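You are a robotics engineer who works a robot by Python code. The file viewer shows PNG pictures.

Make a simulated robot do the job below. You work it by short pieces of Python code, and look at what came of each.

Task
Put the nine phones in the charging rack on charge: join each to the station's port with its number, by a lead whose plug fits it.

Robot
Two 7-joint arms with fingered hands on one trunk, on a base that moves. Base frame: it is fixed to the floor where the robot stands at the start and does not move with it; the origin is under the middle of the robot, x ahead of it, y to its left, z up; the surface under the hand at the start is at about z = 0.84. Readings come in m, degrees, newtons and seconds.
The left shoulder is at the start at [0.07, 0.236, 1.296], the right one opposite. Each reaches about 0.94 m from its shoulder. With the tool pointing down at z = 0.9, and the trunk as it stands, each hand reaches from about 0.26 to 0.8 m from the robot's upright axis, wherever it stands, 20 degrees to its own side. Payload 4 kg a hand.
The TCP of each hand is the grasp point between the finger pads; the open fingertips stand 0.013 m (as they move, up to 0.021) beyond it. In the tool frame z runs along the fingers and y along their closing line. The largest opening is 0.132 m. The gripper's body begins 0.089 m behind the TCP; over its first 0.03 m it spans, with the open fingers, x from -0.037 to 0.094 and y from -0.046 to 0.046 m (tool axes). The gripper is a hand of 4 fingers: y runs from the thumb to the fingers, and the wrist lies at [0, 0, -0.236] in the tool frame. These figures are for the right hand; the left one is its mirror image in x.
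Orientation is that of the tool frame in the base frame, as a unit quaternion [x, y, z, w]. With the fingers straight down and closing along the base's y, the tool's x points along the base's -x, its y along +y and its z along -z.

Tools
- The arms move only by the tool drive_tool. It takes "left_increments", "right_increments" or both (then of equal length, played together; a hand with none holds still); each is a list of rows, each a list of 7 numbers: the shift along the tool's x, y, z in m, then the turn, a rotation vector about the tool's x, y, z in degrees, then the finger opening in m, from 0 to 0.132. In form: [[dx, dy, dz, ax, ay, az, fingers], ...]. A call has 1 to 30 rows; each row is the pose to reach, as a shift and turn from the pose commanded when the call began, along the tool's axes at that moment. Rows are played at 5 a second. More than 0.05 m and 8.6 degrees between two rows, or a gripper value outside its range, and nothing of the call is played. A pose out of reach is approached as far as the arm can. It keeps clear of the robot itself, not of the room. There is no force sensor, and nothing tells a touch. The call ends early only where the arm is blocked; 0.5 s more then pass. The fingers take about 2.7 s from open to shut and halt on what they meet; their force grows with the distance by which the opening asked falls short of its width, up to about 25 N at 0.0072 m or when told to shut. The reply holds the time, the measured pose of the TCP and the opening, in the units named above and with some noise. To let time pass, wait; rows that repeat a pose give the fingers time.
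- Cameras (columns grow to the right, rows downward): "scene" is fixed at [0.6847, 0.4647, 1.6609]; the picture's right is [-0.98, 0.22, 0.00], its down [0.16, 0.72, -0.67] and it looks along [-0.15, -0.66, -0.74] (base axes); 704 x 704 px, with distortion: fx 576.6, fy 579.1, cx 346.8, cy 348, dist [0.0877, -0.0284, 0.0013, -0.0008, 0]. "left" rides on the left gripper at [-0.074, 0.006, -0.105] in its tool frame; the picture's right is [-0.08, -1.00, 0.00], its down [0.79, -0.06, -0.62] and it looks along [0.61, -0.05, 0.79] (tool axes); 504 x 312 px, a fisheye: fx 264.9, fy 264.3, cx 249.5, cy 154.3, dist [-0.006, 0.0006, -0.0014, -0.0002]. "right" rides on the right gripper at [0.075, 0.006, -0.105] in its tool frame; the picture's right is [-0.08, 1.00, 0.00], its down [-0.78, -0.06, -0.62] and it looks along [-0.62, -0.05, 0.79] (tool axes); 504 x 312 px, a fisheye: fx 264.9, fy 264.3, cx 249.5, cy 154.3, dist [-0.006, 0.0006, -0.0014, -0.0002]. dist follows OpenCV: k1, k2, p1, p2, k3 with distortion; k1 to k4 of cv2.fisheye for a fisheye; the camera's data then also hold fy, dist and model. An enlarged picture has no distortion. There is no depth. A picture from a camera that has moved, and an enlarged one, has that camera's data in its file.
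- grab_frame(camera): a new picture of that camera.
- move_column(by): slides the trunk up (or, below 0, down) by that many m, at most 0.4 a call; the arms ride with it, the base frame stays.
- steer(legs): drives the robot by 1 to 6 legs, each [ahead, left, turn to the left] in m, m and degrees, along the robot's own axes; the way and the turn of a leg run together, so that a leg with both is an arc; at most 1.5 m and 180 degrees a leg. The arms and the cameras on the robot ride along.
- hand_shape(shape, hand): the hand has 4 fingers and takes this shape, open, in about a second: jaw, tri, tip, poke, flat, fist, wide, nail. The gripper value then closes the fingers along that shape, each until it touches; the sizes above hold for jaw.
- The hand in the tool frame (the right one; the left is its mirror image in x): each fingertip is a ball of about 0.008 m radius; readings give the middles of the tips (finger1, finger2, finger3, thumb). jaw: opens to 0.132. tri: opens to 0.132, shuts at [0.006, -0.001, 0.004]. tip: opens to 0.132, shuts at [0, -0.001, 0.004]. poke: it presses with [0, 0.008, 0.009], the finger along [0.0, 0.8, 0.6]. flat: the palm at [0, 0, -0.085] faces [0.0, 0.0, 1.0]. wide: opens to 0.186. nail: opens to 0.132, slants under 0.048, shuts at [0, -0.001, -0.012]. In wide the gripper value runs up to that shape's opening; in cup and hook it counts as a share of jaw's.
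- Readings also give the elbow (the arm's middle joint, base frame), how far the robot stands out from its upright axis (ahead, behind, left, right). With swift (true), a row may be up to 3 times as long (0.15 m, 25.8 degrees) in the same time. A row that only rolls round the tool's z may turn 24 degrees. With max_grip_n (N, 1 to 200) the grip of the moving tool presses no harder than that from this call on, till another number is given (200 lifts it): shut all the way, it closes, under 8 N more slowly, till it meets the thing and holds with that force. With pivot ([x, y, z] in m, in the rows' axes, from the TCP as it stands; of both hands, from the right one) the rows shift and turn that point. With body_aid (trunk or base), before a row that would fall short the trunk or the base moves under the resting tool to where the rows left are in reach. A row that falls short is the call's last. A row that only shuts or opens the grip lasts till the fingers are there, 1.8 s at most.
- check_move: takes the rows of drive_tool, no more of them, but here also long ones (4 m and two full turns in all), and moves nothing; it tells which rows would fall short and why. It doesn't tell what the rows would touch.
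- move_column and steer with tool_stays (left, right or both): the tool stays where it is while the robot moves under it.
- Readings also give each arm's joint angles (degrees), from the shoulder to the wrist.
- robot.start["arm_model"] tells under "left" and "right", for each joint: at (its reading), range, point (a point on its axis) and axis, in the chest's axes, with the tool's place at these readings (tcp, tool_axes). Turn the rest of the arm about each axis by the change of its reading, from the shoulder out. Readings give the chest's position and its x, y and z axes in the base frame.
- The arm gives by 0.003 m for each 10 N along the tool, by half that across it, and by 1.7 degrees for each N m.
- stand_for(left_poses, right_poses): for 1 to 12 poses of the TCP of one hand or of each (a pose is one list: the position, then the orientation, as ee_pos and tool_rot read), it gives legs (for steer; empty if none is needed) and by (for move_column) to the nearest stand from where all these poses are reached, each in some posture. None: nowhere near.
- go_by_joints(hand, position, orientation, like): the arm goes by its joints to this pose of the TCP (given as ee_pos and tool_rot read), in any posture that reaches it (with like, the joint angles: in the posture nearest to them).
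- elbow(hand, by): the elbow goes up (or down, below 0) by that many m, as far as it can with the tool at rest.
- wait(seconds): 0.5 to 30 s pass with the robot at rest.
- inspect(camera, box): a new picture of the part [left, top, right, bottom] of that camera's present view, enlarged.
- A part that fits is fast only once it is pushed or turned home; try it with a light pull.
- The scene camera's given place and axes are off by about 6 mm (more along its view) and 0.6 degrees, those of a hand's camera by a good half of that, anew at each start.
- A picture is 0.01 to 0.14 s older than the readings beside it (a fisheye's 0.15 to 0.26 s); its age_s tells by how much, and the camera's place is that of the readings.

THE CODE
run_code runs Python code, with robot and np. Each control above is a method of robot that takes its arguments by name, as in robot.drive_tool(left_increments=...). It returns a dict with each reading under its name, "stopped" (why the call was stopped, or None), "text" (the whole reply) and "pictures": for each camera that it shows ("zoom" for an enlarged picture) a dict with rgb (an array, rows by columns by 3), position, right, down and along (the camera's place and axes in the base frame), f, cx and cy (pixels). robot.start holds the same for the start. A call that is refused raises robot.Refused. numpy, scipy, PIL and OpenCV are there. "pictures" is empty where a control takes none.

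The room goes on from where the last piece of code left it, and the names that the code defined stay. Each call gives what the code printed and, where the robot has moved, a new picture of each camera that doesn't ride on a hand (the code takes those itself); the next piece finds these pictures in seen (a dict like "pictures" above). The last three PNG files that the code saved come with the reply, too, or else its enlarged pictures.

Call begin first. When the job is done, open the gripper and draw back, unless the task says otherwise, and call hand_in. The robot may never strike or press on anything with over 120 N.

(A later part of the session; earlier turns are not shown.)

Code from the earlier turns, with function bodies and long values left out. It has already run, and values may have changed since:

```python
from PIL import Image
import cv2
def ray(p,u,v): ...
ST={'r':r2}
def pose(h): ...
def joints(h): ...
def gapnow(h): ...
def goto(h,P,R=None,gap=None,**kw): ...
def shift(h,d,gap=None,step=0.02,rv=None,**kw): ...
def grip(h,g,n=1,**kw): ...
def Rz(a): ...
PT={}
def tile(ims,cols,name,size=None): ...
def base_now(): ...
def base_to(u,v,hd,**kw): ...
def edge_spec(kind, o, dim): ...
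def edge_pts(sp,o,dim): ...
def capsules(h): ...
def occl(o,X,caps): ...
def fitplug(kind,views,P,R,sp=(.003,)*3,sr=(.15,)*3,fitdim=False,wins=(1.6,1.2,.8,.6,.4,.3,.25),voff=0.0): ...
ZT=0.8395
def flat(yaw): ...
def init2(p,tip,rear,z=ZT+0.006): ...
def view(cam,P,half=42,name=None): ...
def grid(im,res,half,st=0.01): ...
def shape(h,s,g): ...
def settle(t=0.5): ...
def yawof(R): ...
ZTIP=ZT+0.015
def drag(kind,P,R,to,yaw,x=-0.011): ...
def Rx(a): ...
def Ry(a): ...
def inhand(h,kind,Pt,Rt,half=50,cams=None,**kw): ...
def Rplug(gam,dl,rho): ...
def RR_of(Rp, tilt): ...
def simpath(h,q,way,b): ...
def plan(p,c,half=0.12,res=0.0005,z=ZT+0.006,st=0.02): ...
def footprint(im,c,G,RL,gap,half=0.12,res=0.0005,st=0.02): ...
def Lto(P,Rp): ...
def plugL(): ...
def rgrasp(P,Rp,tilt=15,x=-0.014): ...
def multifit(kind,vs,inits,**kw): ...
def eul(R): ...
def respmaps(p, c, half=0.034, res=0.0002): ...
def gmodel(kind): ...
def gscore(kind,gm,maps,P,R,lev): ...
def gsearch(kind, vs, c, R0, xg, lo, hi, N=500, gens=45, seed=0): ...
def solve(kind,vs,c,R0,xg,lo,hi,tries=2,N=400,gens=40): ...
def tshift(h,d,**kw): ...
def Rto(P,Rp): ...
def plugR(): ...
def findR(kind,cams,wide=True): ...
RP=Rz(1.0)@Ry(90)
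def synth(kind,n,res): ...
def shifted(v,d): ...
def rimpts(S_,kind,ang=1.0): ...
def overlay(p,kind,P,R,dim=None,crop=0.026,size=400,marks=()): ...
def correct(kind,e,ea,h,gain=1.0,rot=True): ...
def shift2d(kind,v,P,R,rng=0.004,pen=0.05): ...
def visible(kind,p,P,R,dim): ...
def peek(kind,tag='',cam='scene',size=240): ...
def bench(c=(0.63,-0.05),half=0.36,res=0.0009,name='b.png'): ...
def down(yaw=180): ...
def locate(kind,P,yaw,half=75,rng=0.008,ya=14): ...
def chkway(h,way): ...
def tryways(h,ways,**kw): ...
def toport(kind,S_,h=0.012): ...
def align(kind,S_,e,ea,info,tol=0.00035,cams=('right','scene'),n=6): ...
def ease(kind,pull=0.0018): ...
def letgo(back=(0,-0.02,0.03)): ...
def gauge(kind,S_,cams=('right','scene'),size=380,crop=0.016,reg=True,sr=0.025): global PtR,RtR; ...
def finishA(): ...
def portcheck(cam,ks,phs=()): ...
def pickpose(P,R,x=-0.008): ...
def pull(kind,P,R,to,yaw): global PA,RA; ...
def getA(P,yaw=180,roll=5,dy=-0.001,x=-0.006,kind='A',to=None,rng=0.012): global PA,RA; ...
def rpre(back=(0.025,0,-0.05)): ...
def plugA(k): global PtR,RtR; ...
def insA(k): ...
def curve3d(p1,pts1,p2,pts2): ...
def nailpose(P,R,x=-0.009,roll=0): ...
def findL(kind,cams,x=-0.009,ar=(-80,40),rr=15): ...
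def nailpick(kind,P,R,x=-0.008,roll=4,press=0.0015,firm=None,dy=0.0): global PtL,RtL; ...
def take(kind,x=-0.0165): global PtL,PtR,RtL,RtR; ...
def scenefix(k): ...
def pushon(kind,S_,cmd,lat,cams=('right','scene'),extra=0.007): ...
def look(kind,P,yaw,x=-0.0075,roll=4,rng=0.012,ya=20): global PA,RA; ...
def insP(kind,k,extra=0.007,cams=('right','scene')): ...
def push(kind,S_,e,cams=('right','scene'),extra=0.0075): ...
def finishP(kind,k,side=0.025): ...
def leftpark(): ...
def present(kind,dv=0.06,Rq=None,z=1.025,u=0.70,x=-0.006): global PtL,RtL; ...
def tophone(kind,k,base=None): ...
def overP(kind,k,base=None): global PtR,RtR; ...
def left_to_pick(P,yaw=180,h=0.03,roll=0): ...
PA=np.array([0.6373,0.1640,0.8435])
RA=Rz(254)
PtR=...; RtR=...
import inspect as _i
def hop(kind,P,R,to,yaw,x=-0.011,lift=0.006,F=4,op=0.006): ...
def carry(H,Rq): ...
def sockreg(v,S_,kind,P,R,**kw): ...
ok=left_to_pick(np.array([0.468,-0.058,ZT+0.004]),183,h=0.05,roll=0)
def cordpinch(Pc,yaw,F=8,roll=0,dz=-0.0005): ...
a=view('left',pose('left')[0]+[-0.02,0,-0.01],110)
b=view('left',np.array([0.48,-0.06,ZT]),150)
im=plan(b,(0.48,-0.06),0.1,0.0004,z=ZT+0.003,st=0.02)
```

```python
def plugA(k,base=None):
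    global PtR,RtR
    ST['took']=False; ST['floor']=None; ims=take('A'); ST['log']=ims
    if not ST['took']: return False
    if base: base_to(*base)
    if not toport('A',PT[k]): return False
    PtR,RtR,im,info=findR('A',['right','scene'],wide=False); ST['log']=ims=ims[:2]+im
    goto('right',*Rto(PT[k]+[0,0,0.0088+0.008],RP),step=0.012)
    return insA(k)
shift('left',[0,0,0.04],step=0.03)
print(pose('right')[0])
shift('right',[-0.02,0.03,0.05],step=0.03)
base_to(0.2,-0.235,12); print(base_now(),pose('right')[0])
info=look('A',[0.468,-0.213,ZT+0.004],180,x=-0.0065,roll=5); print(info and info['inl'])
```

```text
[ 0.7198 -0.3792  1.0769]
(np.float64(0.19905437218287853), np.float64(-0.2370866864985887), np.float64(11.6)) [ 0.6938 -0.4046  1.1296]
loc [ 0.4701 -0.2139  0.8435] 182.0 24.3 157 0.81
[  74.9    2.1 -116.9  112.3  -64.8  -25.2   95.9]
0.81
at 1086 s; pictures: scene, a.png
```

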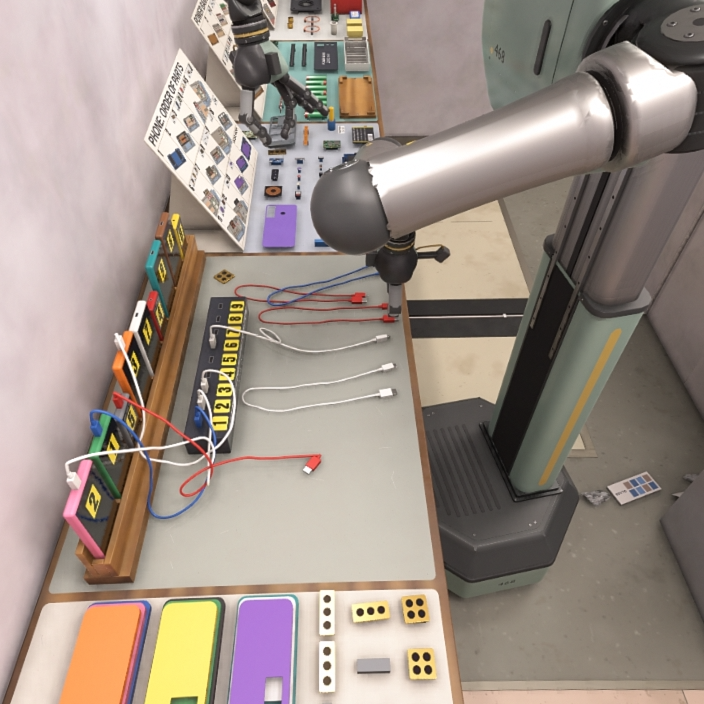

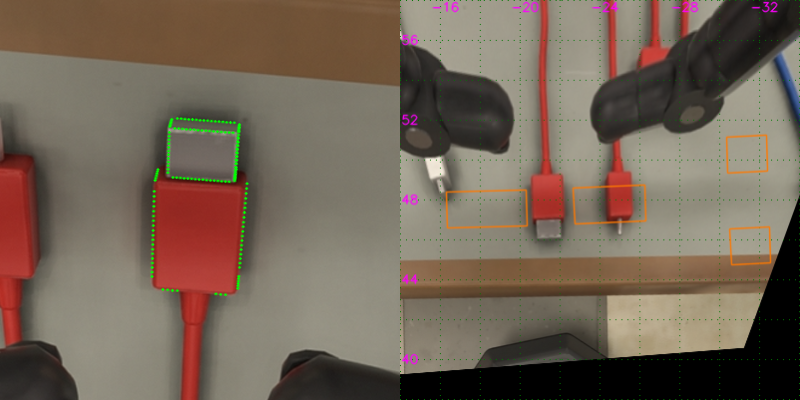

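```python
pull('A',PA,RA,(0.447,-0.205),180)
info=look('A',[0.448,-0.205,ZT+0.004],180,x=-0.0065,roll=3); print(info and info['inl'])
```

```text
drag gaps 0.0126 0.0125
loc [ 0.4476 -0.2051  0.8433] 179.6 22.9 138 0.88
[  74.7    0.8 -117.5  115.1  -68.   -26.3  100.7]
0.88
at 1102 s; pictures: scene, a.png
```

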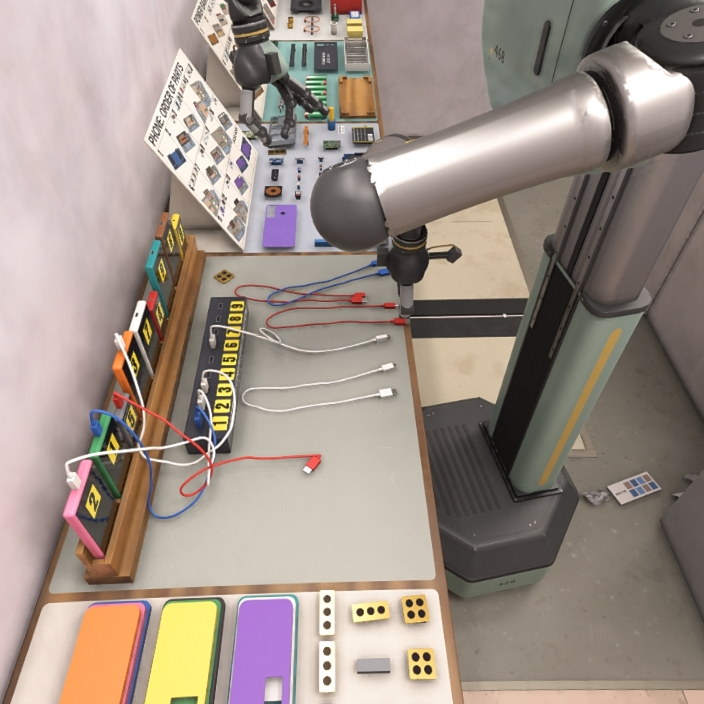

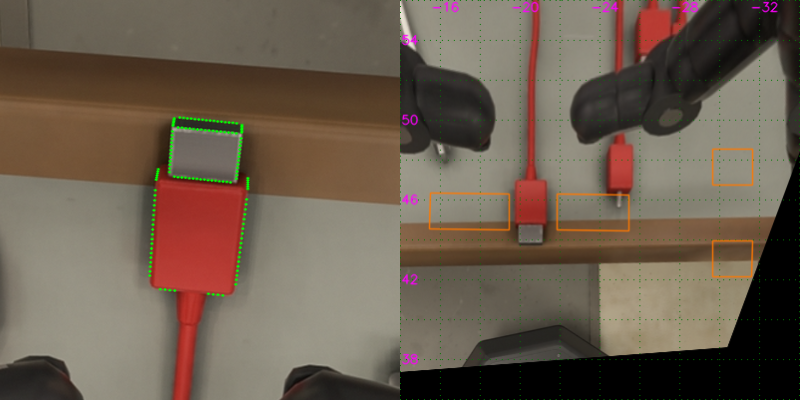

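```python
ims,info=nailpick('A',PA,RA,x=-0.0062,roll=4,dy=-0.001,firm=0)
if gapnow('left')>0.007 and info['inl']>0.7:
    ims2=present('A',dv=0.08,z=1.025,u=0.70,x=-0.0062); print(ST['pres']); ims+=ims2
tile(ims,4,'a.png')
```

```text
pick gap 0.0105 0.0104 0.0104 dz [ 0.0013 -0.0021 -0.0003] seen [-0.4 -1.   0. ]
in left [-8.3 -4.1 -2.1] [-2.2 -0.1 -0.8] score 16.8 110 0.86 gap 0.0104
in left [-10.3  -3.8  -1.7] [ -0.9 -24.3  -0.3] score 31.5 251 0.8 gap 0.008
in left [-10.5  -3.2  -3.3] [  5.9 -27.1  -3.3] score 34.1 256 0.85 gap 0.0074
[  68.6   41.7 -123.6  101.7   28.6   13.5  -74. ] [  95.1   59.5 -121.   129.   -15.8  -15.  -153.5]
True
at 1124 s; pictures: scene, a.png
```

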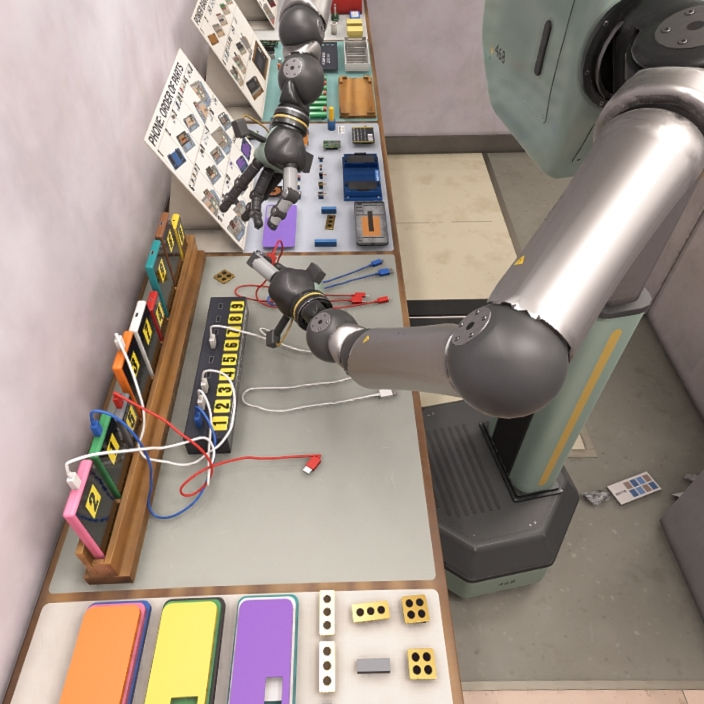

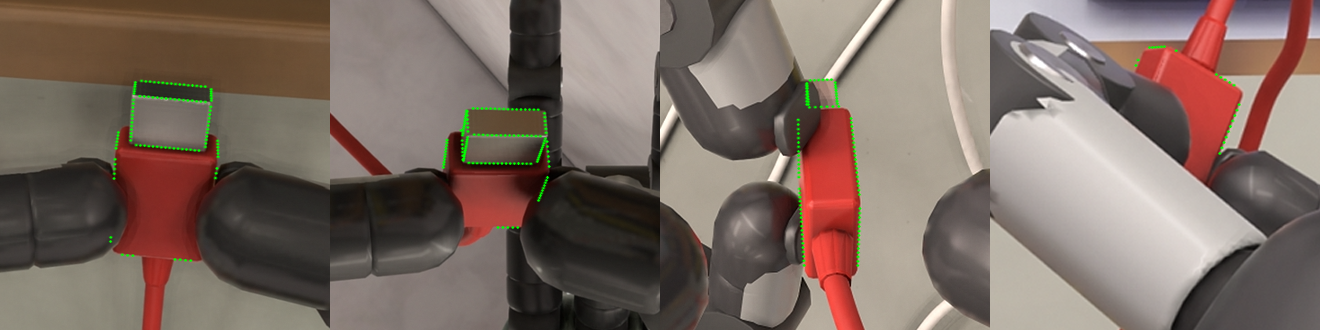

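```python
ok=plugA(4,base=(0.2,-0.10,12)); print(ok)
tile([cv2.resize(i,(300,300)) for i in ST['log']],4,'a.png')
```

```text
take err [-1.4 -1.3  0.5]
right gap 0.0021 0.0024
in right [ 2.   0.1 19.7] [ 0.2 -2.4 -0. ] score 30.5 281 0.84 [[0.2, -0.1, -0.3], [0.6, 0.1, 0.1], [-0.4, 0.0, -0.1]]
in right [ 1.5 -2.1 19.7] [ 0.1 -4.7 -0.3] score 25.5 142 0.83 [[0.0, 0.2, -0.1], [0.0, -0.2, 0.2]]
tip [0.96 0.18 9.47] ang [ 0.6 -0.5  0.9] inl 0.77 miss 0.04 r:0.92/0.70/[ 0.4 -0.7]
tip [ 0.01 -0.01  3.69] ang [ 0.1 -0.4  0.3] inl 0.77 miss 0.1 r:0.84/0.52/[-0.4 -0.2]
tip [ 0.17 -0.16  3.82] ang [-0.2 -0.6  0.2] inl 0.81 miss 0.1 r:0.83/0.51/[-0.4 -0.2]
tip [-1.01  0.16  1.95] ang [0.2 0.  0.1] inl 0.78 miss 0.08 r:0.84/0.45/[ 0.5 -0.8]
tip [ 0.96 -0.29  2.29] ang [-0.7 -1.2  0.5] inl 0.81 miss 0.17 r:0.94/0.47/[-1. -1.]
tip [0.2  0.13 3.38] ang [0.3 0.8 0. ] inl 0.78 miss 0.13 r:0.84/0.52/[-0.3 -1.9]
tip [-0.03  0.25 -0.84] ang [ 1.6  0.8 -0.1] inl 0.86 miss 0.33 r:0.91/0.32/[-0.4 -0.4]
tip [-0.04  0.03 -2.04] ang [2.4 0.8 0.4] inl 0.77 miss 0.03 r:0.82/0.34/[ 0.3 -2.2]
tip [-0.1   0.16 -3.52] ang [2.2 1.3 0.2] inl 0.78 miss 0.33 r:0.83/0.27/[ 0.6 -0.9]
tip [-0.04  0.27 -4.24] ang [ 1.3  1.1 -0. ] inl 0.74 miss 0.28 r:0.84/0.29/[-1.2 -0.5]
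tip [ 0.15  0.25 -8.65] ang [0.9 0.8 0.4] inl 0.78 miss 0.03 right:NONE(0.42/0.17)
tip [ 0.34  0.12 -8.71] ang [0.3 0.1 1.9] inl 0.74 miss 0.05 right:NONE(0.54/0.14)
cmd -16.3 lat [ 0.9 -1.5  0. ]
True
at 1158 s; pictures: scene, a.png
```

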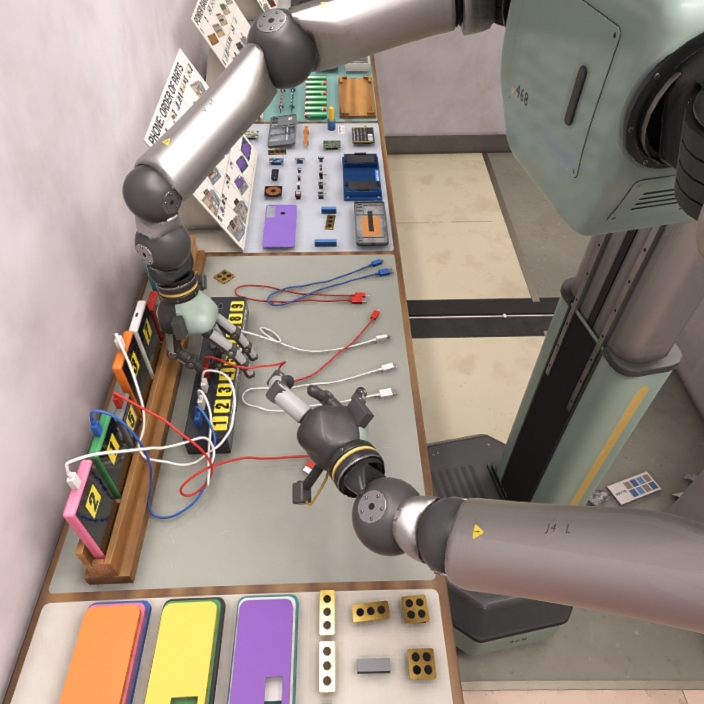

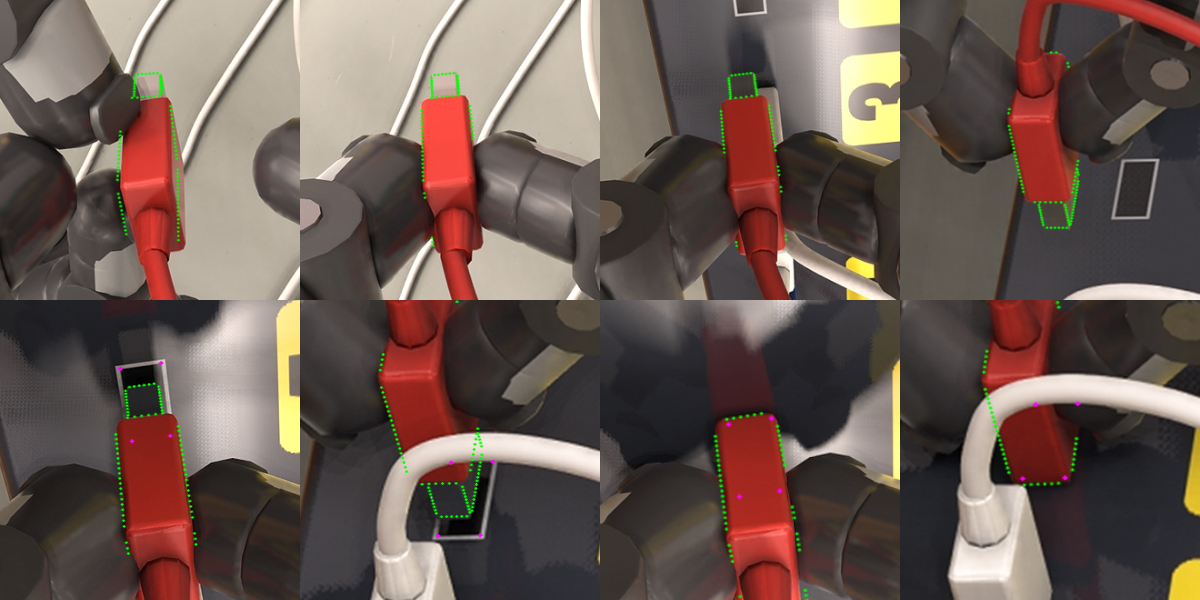

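```python
ims=finishA(); leftpark(); v=bench(c=(0.62,-0.08),half=0.32,res=0.0006,name='b.png')
```

```text
pushed side -0.31 up -0.27 mm (as height -0.40) 0.88 [ 0.807  -0.0368  0.904 ] 0.0038
eased side -0.10 up -0.39 mm (as height -0.58) 0.74 [ 0.8055 -0.0386  0.905 ] 0.0036
pulled side 0.12 up -0.06 mm (as height -0.09) 0.83 [ 0.8052 -0.0387  0.9052] 0.0038
at 1169 s; pictures: scene, b.png
```

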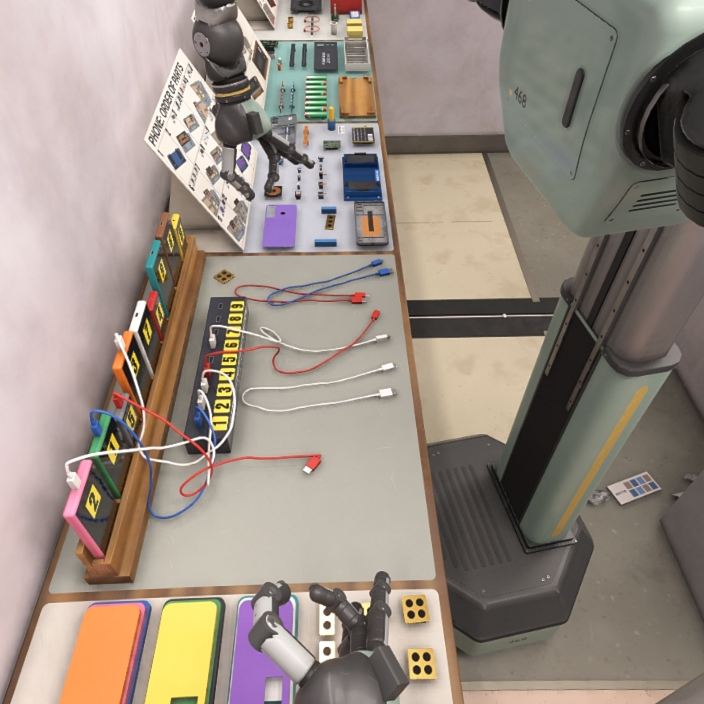

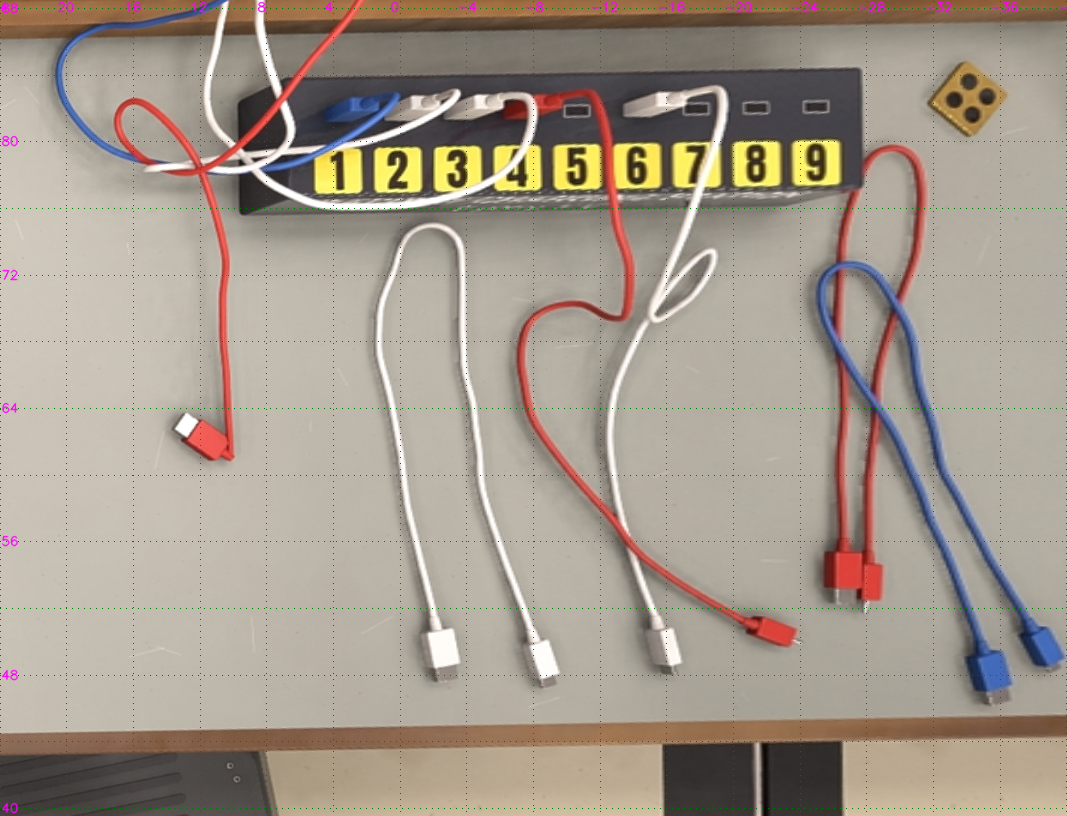

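```python
base_to(0.2,-0.06,12); shape('left','tip',0.012)
ok=left_to_pick(np.array([0.645,0.104,ZT+0.004]),180,h=0.05,roll=0); print(ok,joints('left'))
settle(); b=view('left',np.array([0.635,0.11,ZT]),110)
im=plan(b,(0.64,0.12),0.06,0.0002,z=ZT+0.003,st=0.02); c=view('scene',np.array([0.79,0.12,ZT+0.04]),50); tile([im,c['rgb']],2,'b.png',size=(600,600))
```

```text
True [  79.    16.6 -111.2   90.7  -65.7  -11.    62. ]
at 1184 s; pictures: scene, b.png
```

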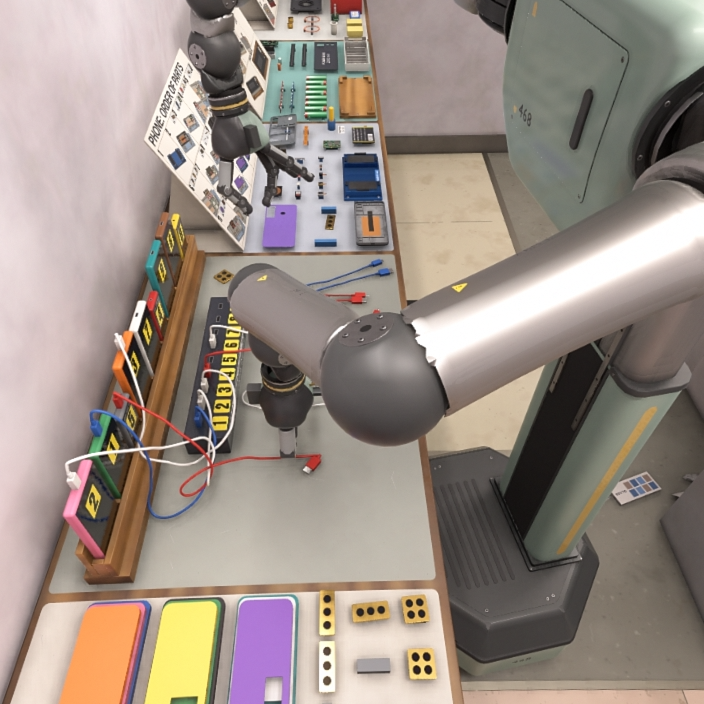

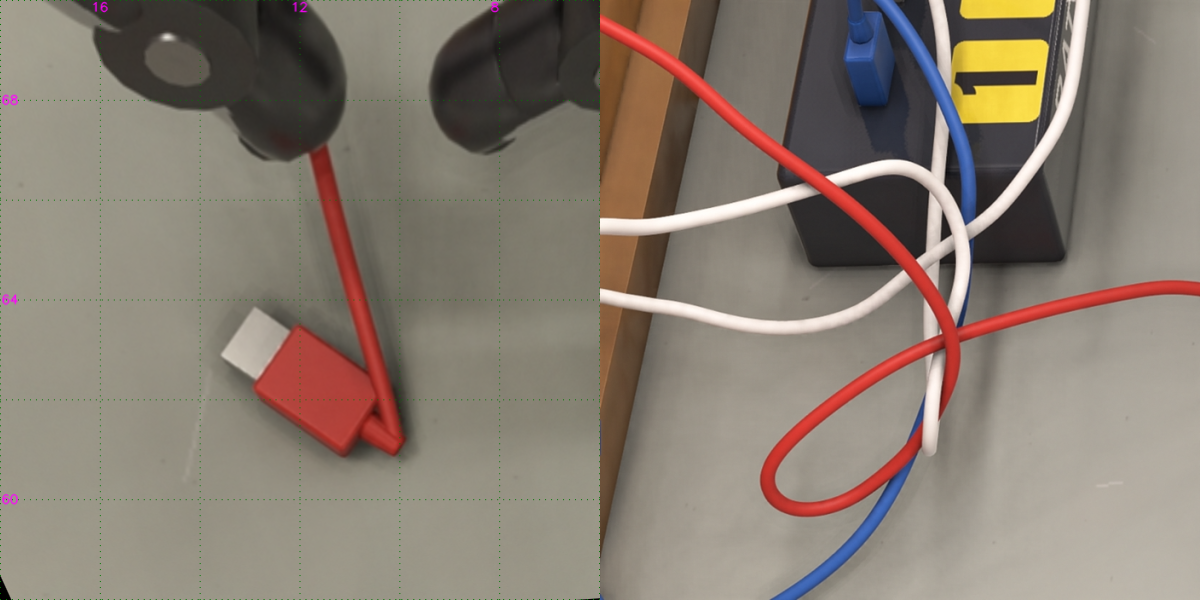

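```python
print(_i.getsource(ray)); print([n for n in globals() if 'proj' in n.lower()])
c=view('scene',np.array([0.645,0.11,ZT+0.01]),35)
def redpts(v,axis,rng):
    im=v['rgb'].astype(int); m=(im[...,0]>1.7*im[...,1])&(im[...,0]>100); out=[]
    for i in rng:
        l=np.nonzero(m[i] if axis==0 else m[:,i])[0]
        if 0<len(l)<30 and l.max()-l.min()<30: out.append((l.mean(),i) if axis==0 else (i,l.mean()))
    return out
p1=redpts(c,1,range(20,460,40)); p2=redpts(b,0,range(150,500,8)); print(len(p1),len(p2))
tile([b['rgb'],c['rgb']],2,'a.png',size=(504,504))
print(curve3d(c,p1,b,p2))
```

```text
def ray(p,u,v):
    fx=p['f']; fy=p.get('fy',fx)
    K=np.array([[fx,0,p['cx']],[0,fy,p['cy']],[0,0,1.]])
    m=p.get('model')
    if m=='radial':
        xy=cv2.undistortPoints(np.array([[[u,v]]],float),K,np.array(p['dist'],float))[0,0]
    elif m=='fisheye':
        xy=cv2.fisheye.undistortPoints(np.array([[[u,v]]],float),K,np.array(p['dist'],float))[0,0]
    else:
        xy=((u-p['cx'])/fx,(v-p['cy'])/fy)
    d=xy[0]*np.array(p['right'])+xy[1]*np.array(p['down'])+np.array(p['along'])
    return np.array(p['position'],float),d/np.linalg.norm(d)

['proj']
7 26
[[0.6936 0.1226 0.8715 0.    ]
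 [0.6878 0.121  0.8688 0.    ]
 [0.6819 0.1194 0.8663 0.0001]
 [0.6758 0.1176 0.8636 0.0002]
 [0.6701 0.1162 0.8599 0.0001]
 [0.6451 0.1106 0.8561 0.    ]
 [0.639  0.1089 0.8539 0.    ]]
at 1184 s; pictures: a.png
```

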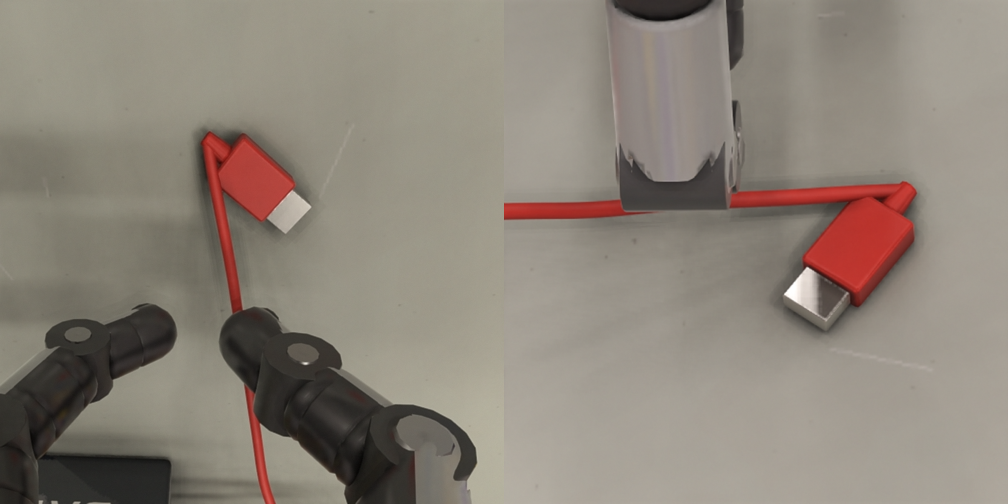

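```python
shape('left','tip',0.014)
RLc=down(193); G=np.array([0.645,0.1106,0.8595])+RLc@[0,0.0013,0]
goto('left',G+[0,0,0.025],RLc); settle(); shift('left',G-pose('left')[0],step=0.008)
grip('left',0.0,2,max_grip_n=8); print(gapnow('left'))
shift('left',[0,0,0.045],step=0.008); a=view('scene',np.array([0.625,0.11,ZT+0.03]),45)
shift('left',[0.0,0,-0.012],step=0.006); shift('left',[0.03,-0.012,-0.036],step=0.005); shift('left',[0.015,-0.008,0],step=0.005)
b=view('scene',np.array([0.65,0.10,ZT+0.01]),45); c=view('left',pose('left')[0]+[-0.04,0,-0.012],130)
tile([x['rgb'] for x in (a,b,c)],3,'a.png',size=(520,520))
```

```text
0.0
at 1195 s; pictures: scene, a.png
```

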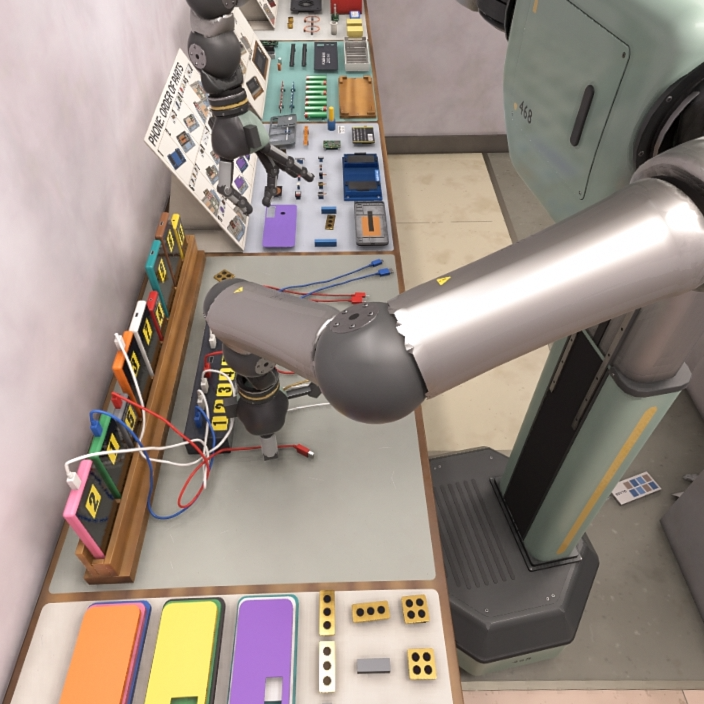

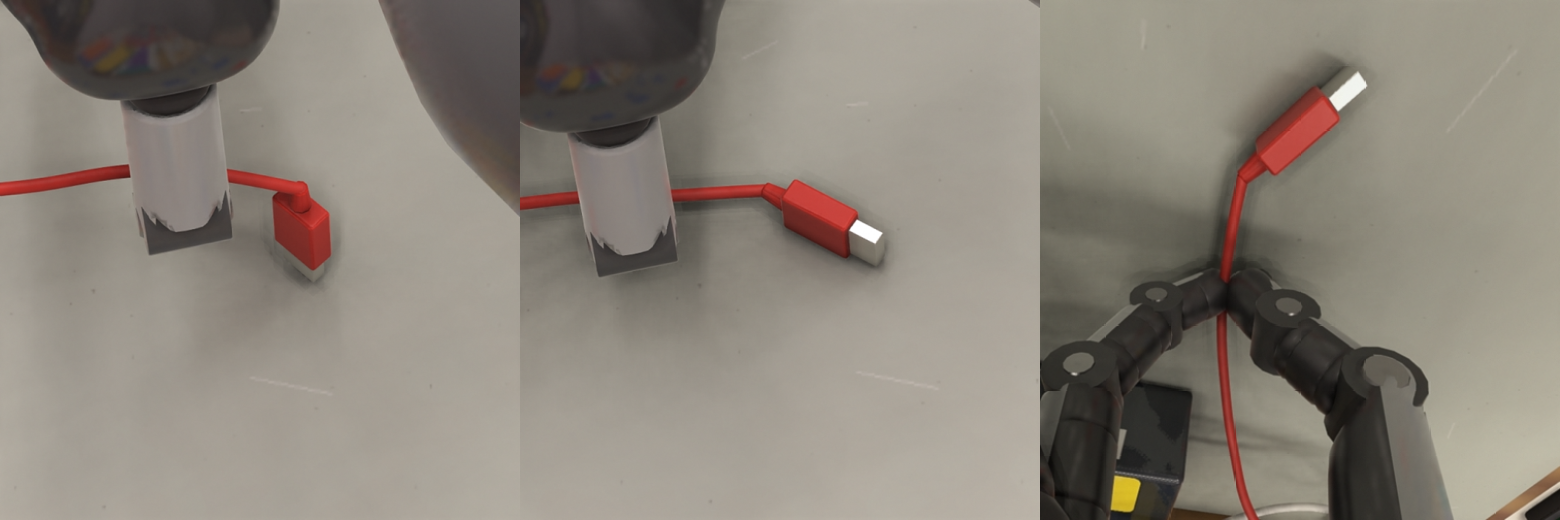

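```python
shift('left',[-0.025,-0.02,0.002],step=0.016)
b=view('scene',np.array([0.63,0.09,ZT+0.01]),45); c=view('left',pose('left')[0]+[-0.04,0,-0.012],130)
tile([x['rgb'] for x in (b,c)],2,'a.png',size=(520,520))
```

```text
at 1196 s; pictures: scene, a.png
```

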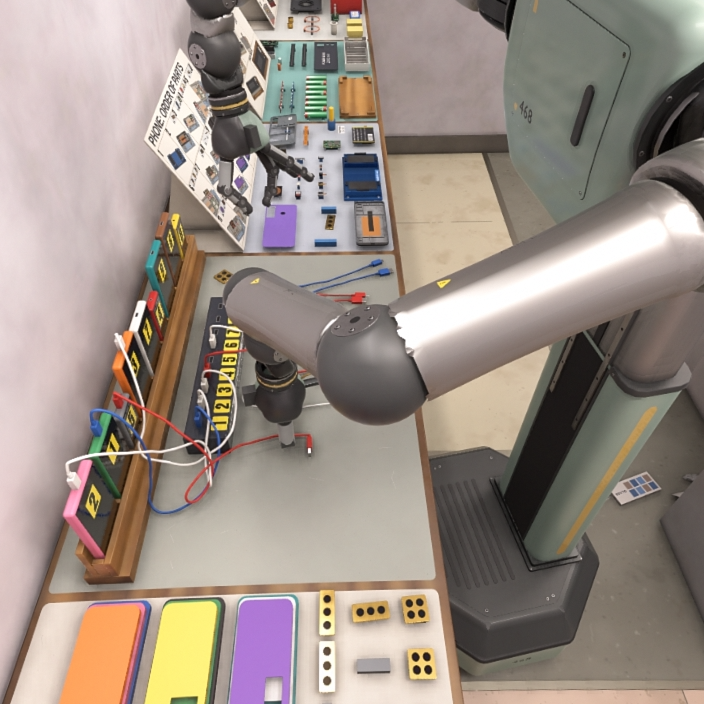

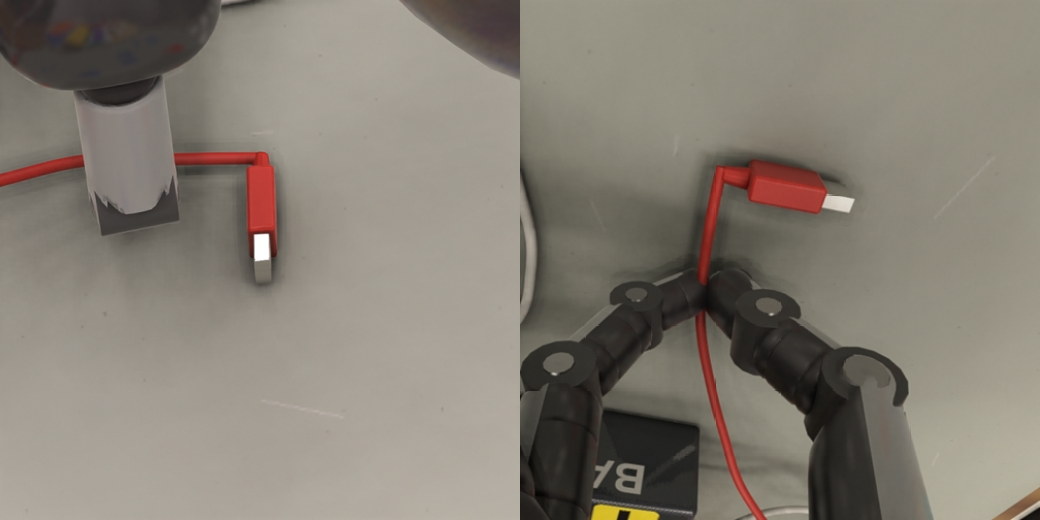

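```python
shift('left',[0.028,0.028,0.0],step=0.008); shift('left',[-0.008,0,0],step=0.004)
grip('left',0.016,2); shift('left',[-0.0,0,0.035],step=0.012); shift('left',[-0.045,0,0.01],step=0.02); settle()
b=view('scene',np.array([0.63,0.10,ZT+0.01]),45); c=view('left',np.array([0.625,0.10,ZT+0.008]),100)
im=plan(c,(0.62,0.10),0.052,0.0002,z=ZT+0.016,st=0.02)
tile([b['rgb'],c['rgb'],im],3,'a.png',size=(520,520))
```

```text
at 1201 s; pictures: scene, a.png
```

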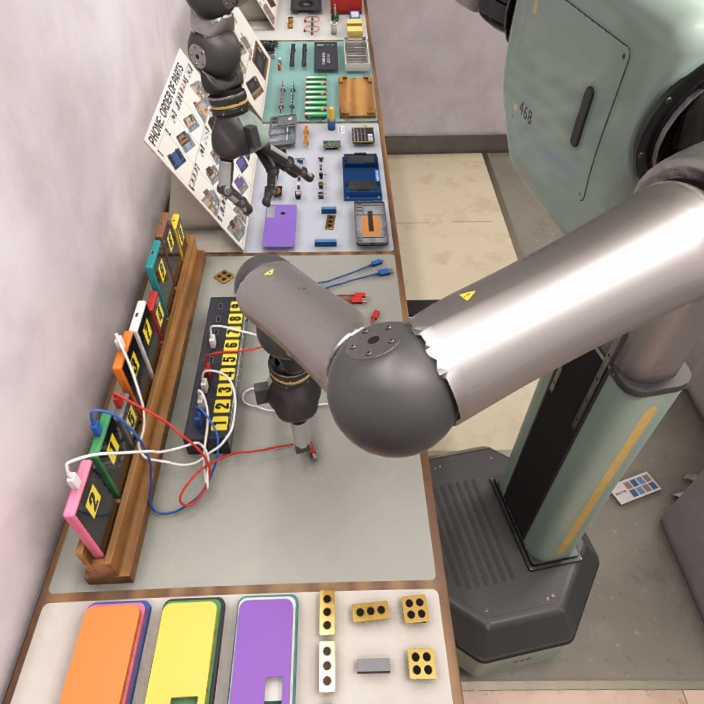

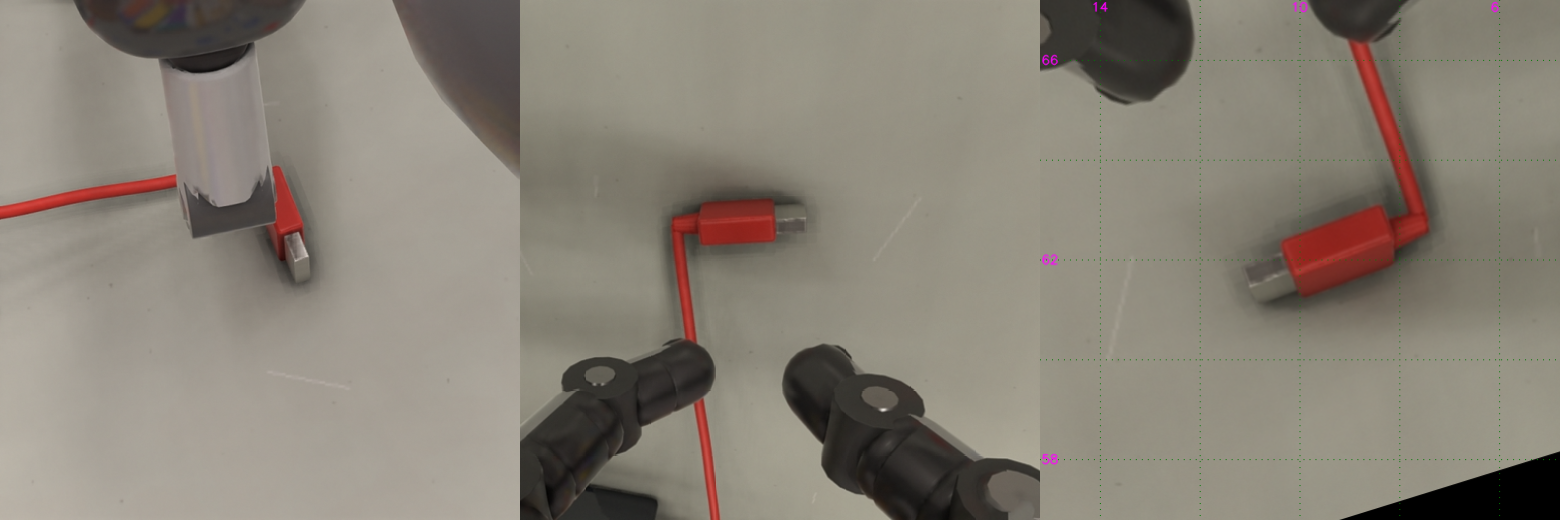

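```python
grip('left',0.0,2,max_grip_n=5); n_=Rz(198)[:,0]; ax=Rz(108)[:,0]; RLc=down(198)
G=np.array([0.620,0.0925,ZT+0.0235])+ax*0.003-n_*0.017+RLc@[0,0.0013,0]
goto('left',G+[0,0,0.02],RLc); shift('left',G-pose('left')[0],step=0.008); shift('left',n_*0.023,step=0.005); shift('left',[0,0,0.03],step=0.015)
b=view('scene',np.array([0.615,0.09,ZT+0.01]),45); Image.fromarray(b['rgb']).save('b.png')
shape('left','nail',0.024); goto('left',np.array([0.612,0.093,0.90]),down(108)); 
info=look('A',[0.606,0.099,ZT+0.004],108,x=-0.0065,roll=3,rng=0.015,ya=30); print(info and info['inl'])
```

```text
loc [0.61   0.0982 0.8435] 116.2 22.0 161 0.97
[  85.3   14.6 -121.5   99.1  -58.3   -7.1   -0.9]
0.97
at 1215 s; pictures: scene, b.png, a.png
```

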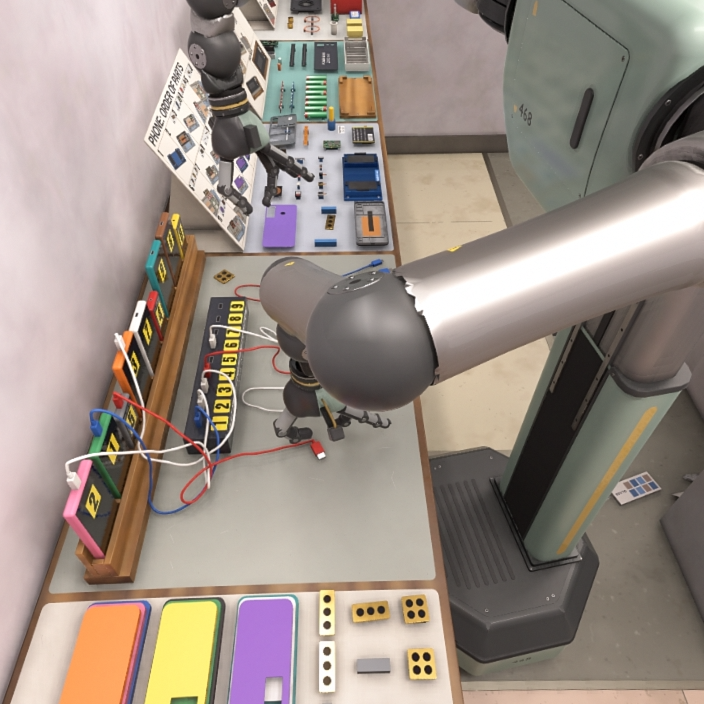

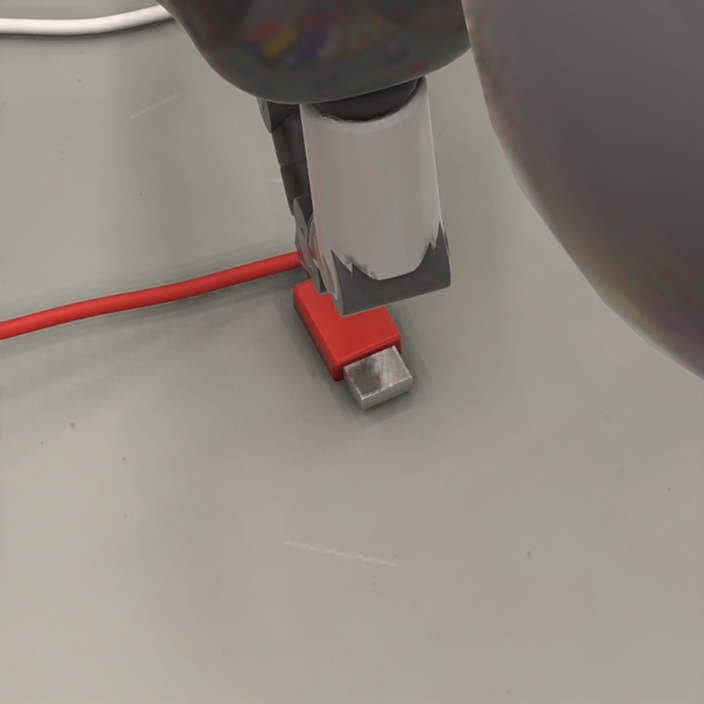

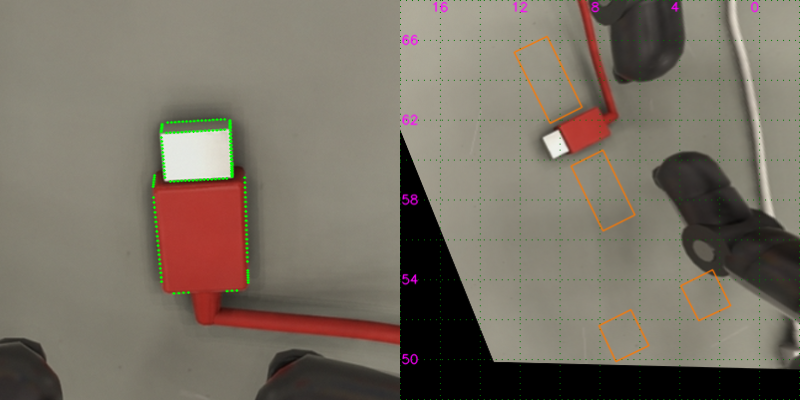

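```python
ims,info=nailpick('A',PA,RA,x=-0.007,roll=2,dy=-0.001,firm=0)
if gapnow('left')>0.007 and info['inl']>0.7:
    ims2=present('A',dv=0.10,z=1.02,u=0.705,x=-0.007); print(ST['pres']); ims+=ims2
tile(ims,4,'a.png')
```

```text
pick gap 0.0107 0.0099 0.0099 dz [0.0012 0.0025 0.0002] seen [ 1.  -0.2  0. ]
in left [-5.  -1.8 -1.9] [ 0.6 -2.3 -1.3] score 16.2 123 0.87 gap 0.0098
lost 0.0
False
at 1226 s; pictures: scene, a.png
```

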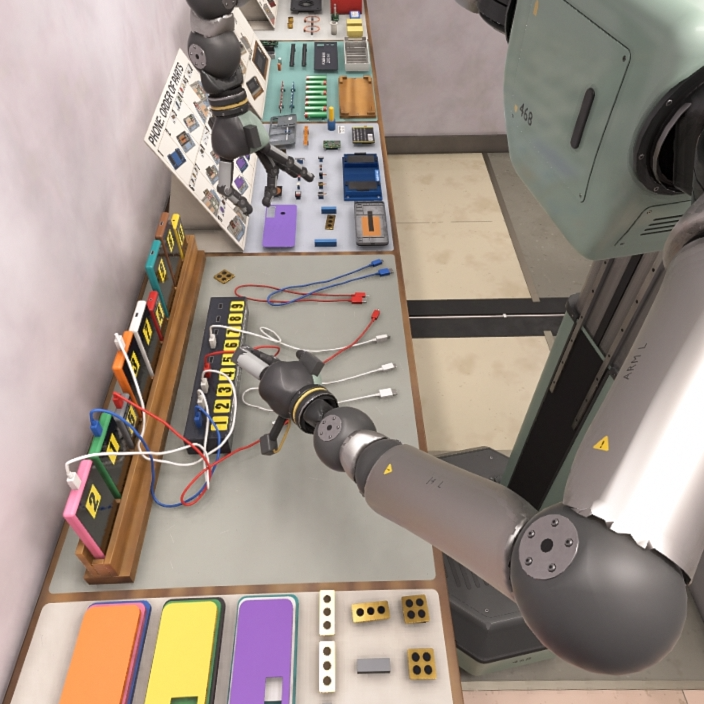

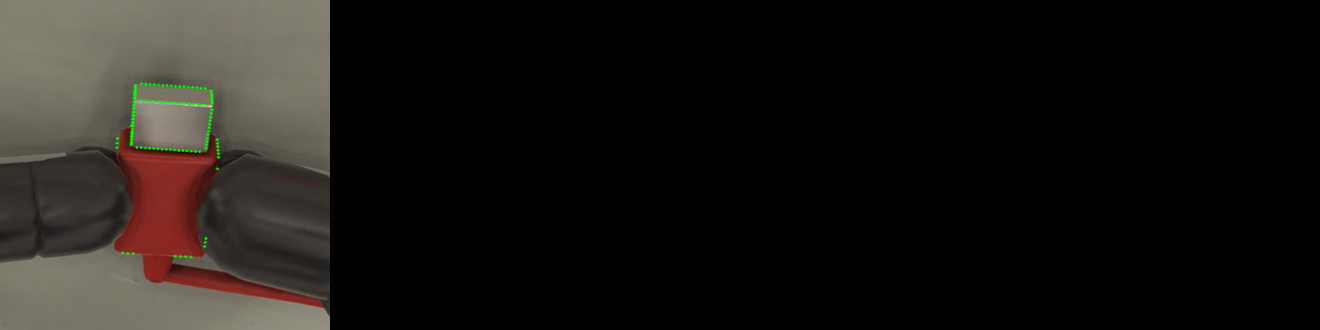

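```python
shift('left',[-0.03,0.05,0.05],step=0.03); leftpark(); v=bench(c=(0.66,0.04),half=0.25,res=0.0005,name='b.png')
```

```text
at 1231 s; pictures: scene, b.png
```

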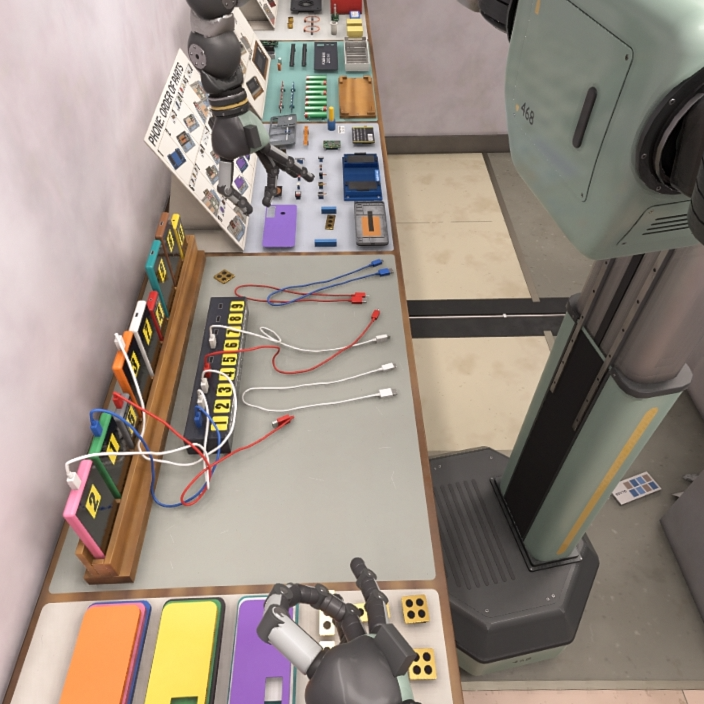

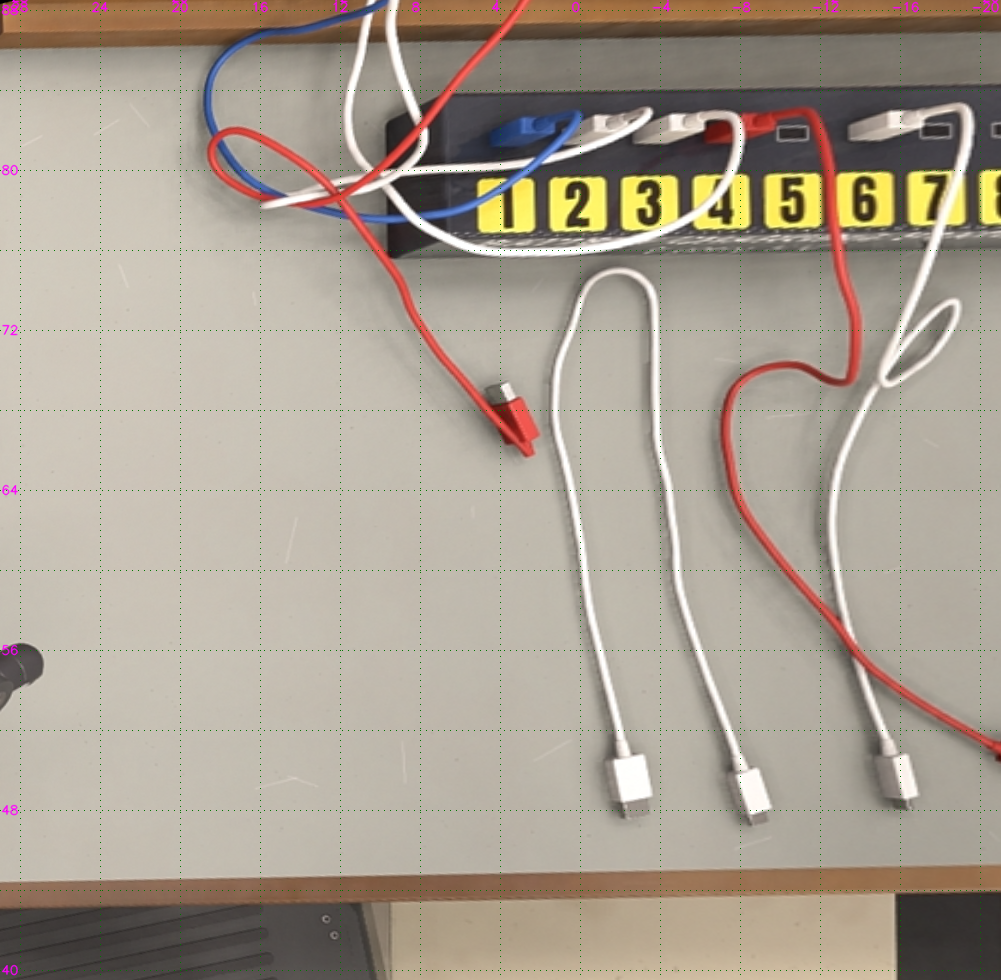

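```python
base_to(0.2,0.02,12); shape('left','tip',0.014)
ok=left_to_pick(np.array([0.68,0.05,ZT+0.004]),215,h=0.07,roll=0); print(ok,joints('left'))
settle(); b=view('left',np.array([0.675,0.045,ZT+0.01]),100); c=view('scene',np.array([0.68,0.045,ZT+0.01]),35)
tile([b['rgb'],c['rgb']],2,'a.png',size=(704,704))
```

```text
True [  78.6   -3.3 -108.3   71.9  -69.5   -5.5   99.3]
at 1246 s; pictures: scene, a.png
```

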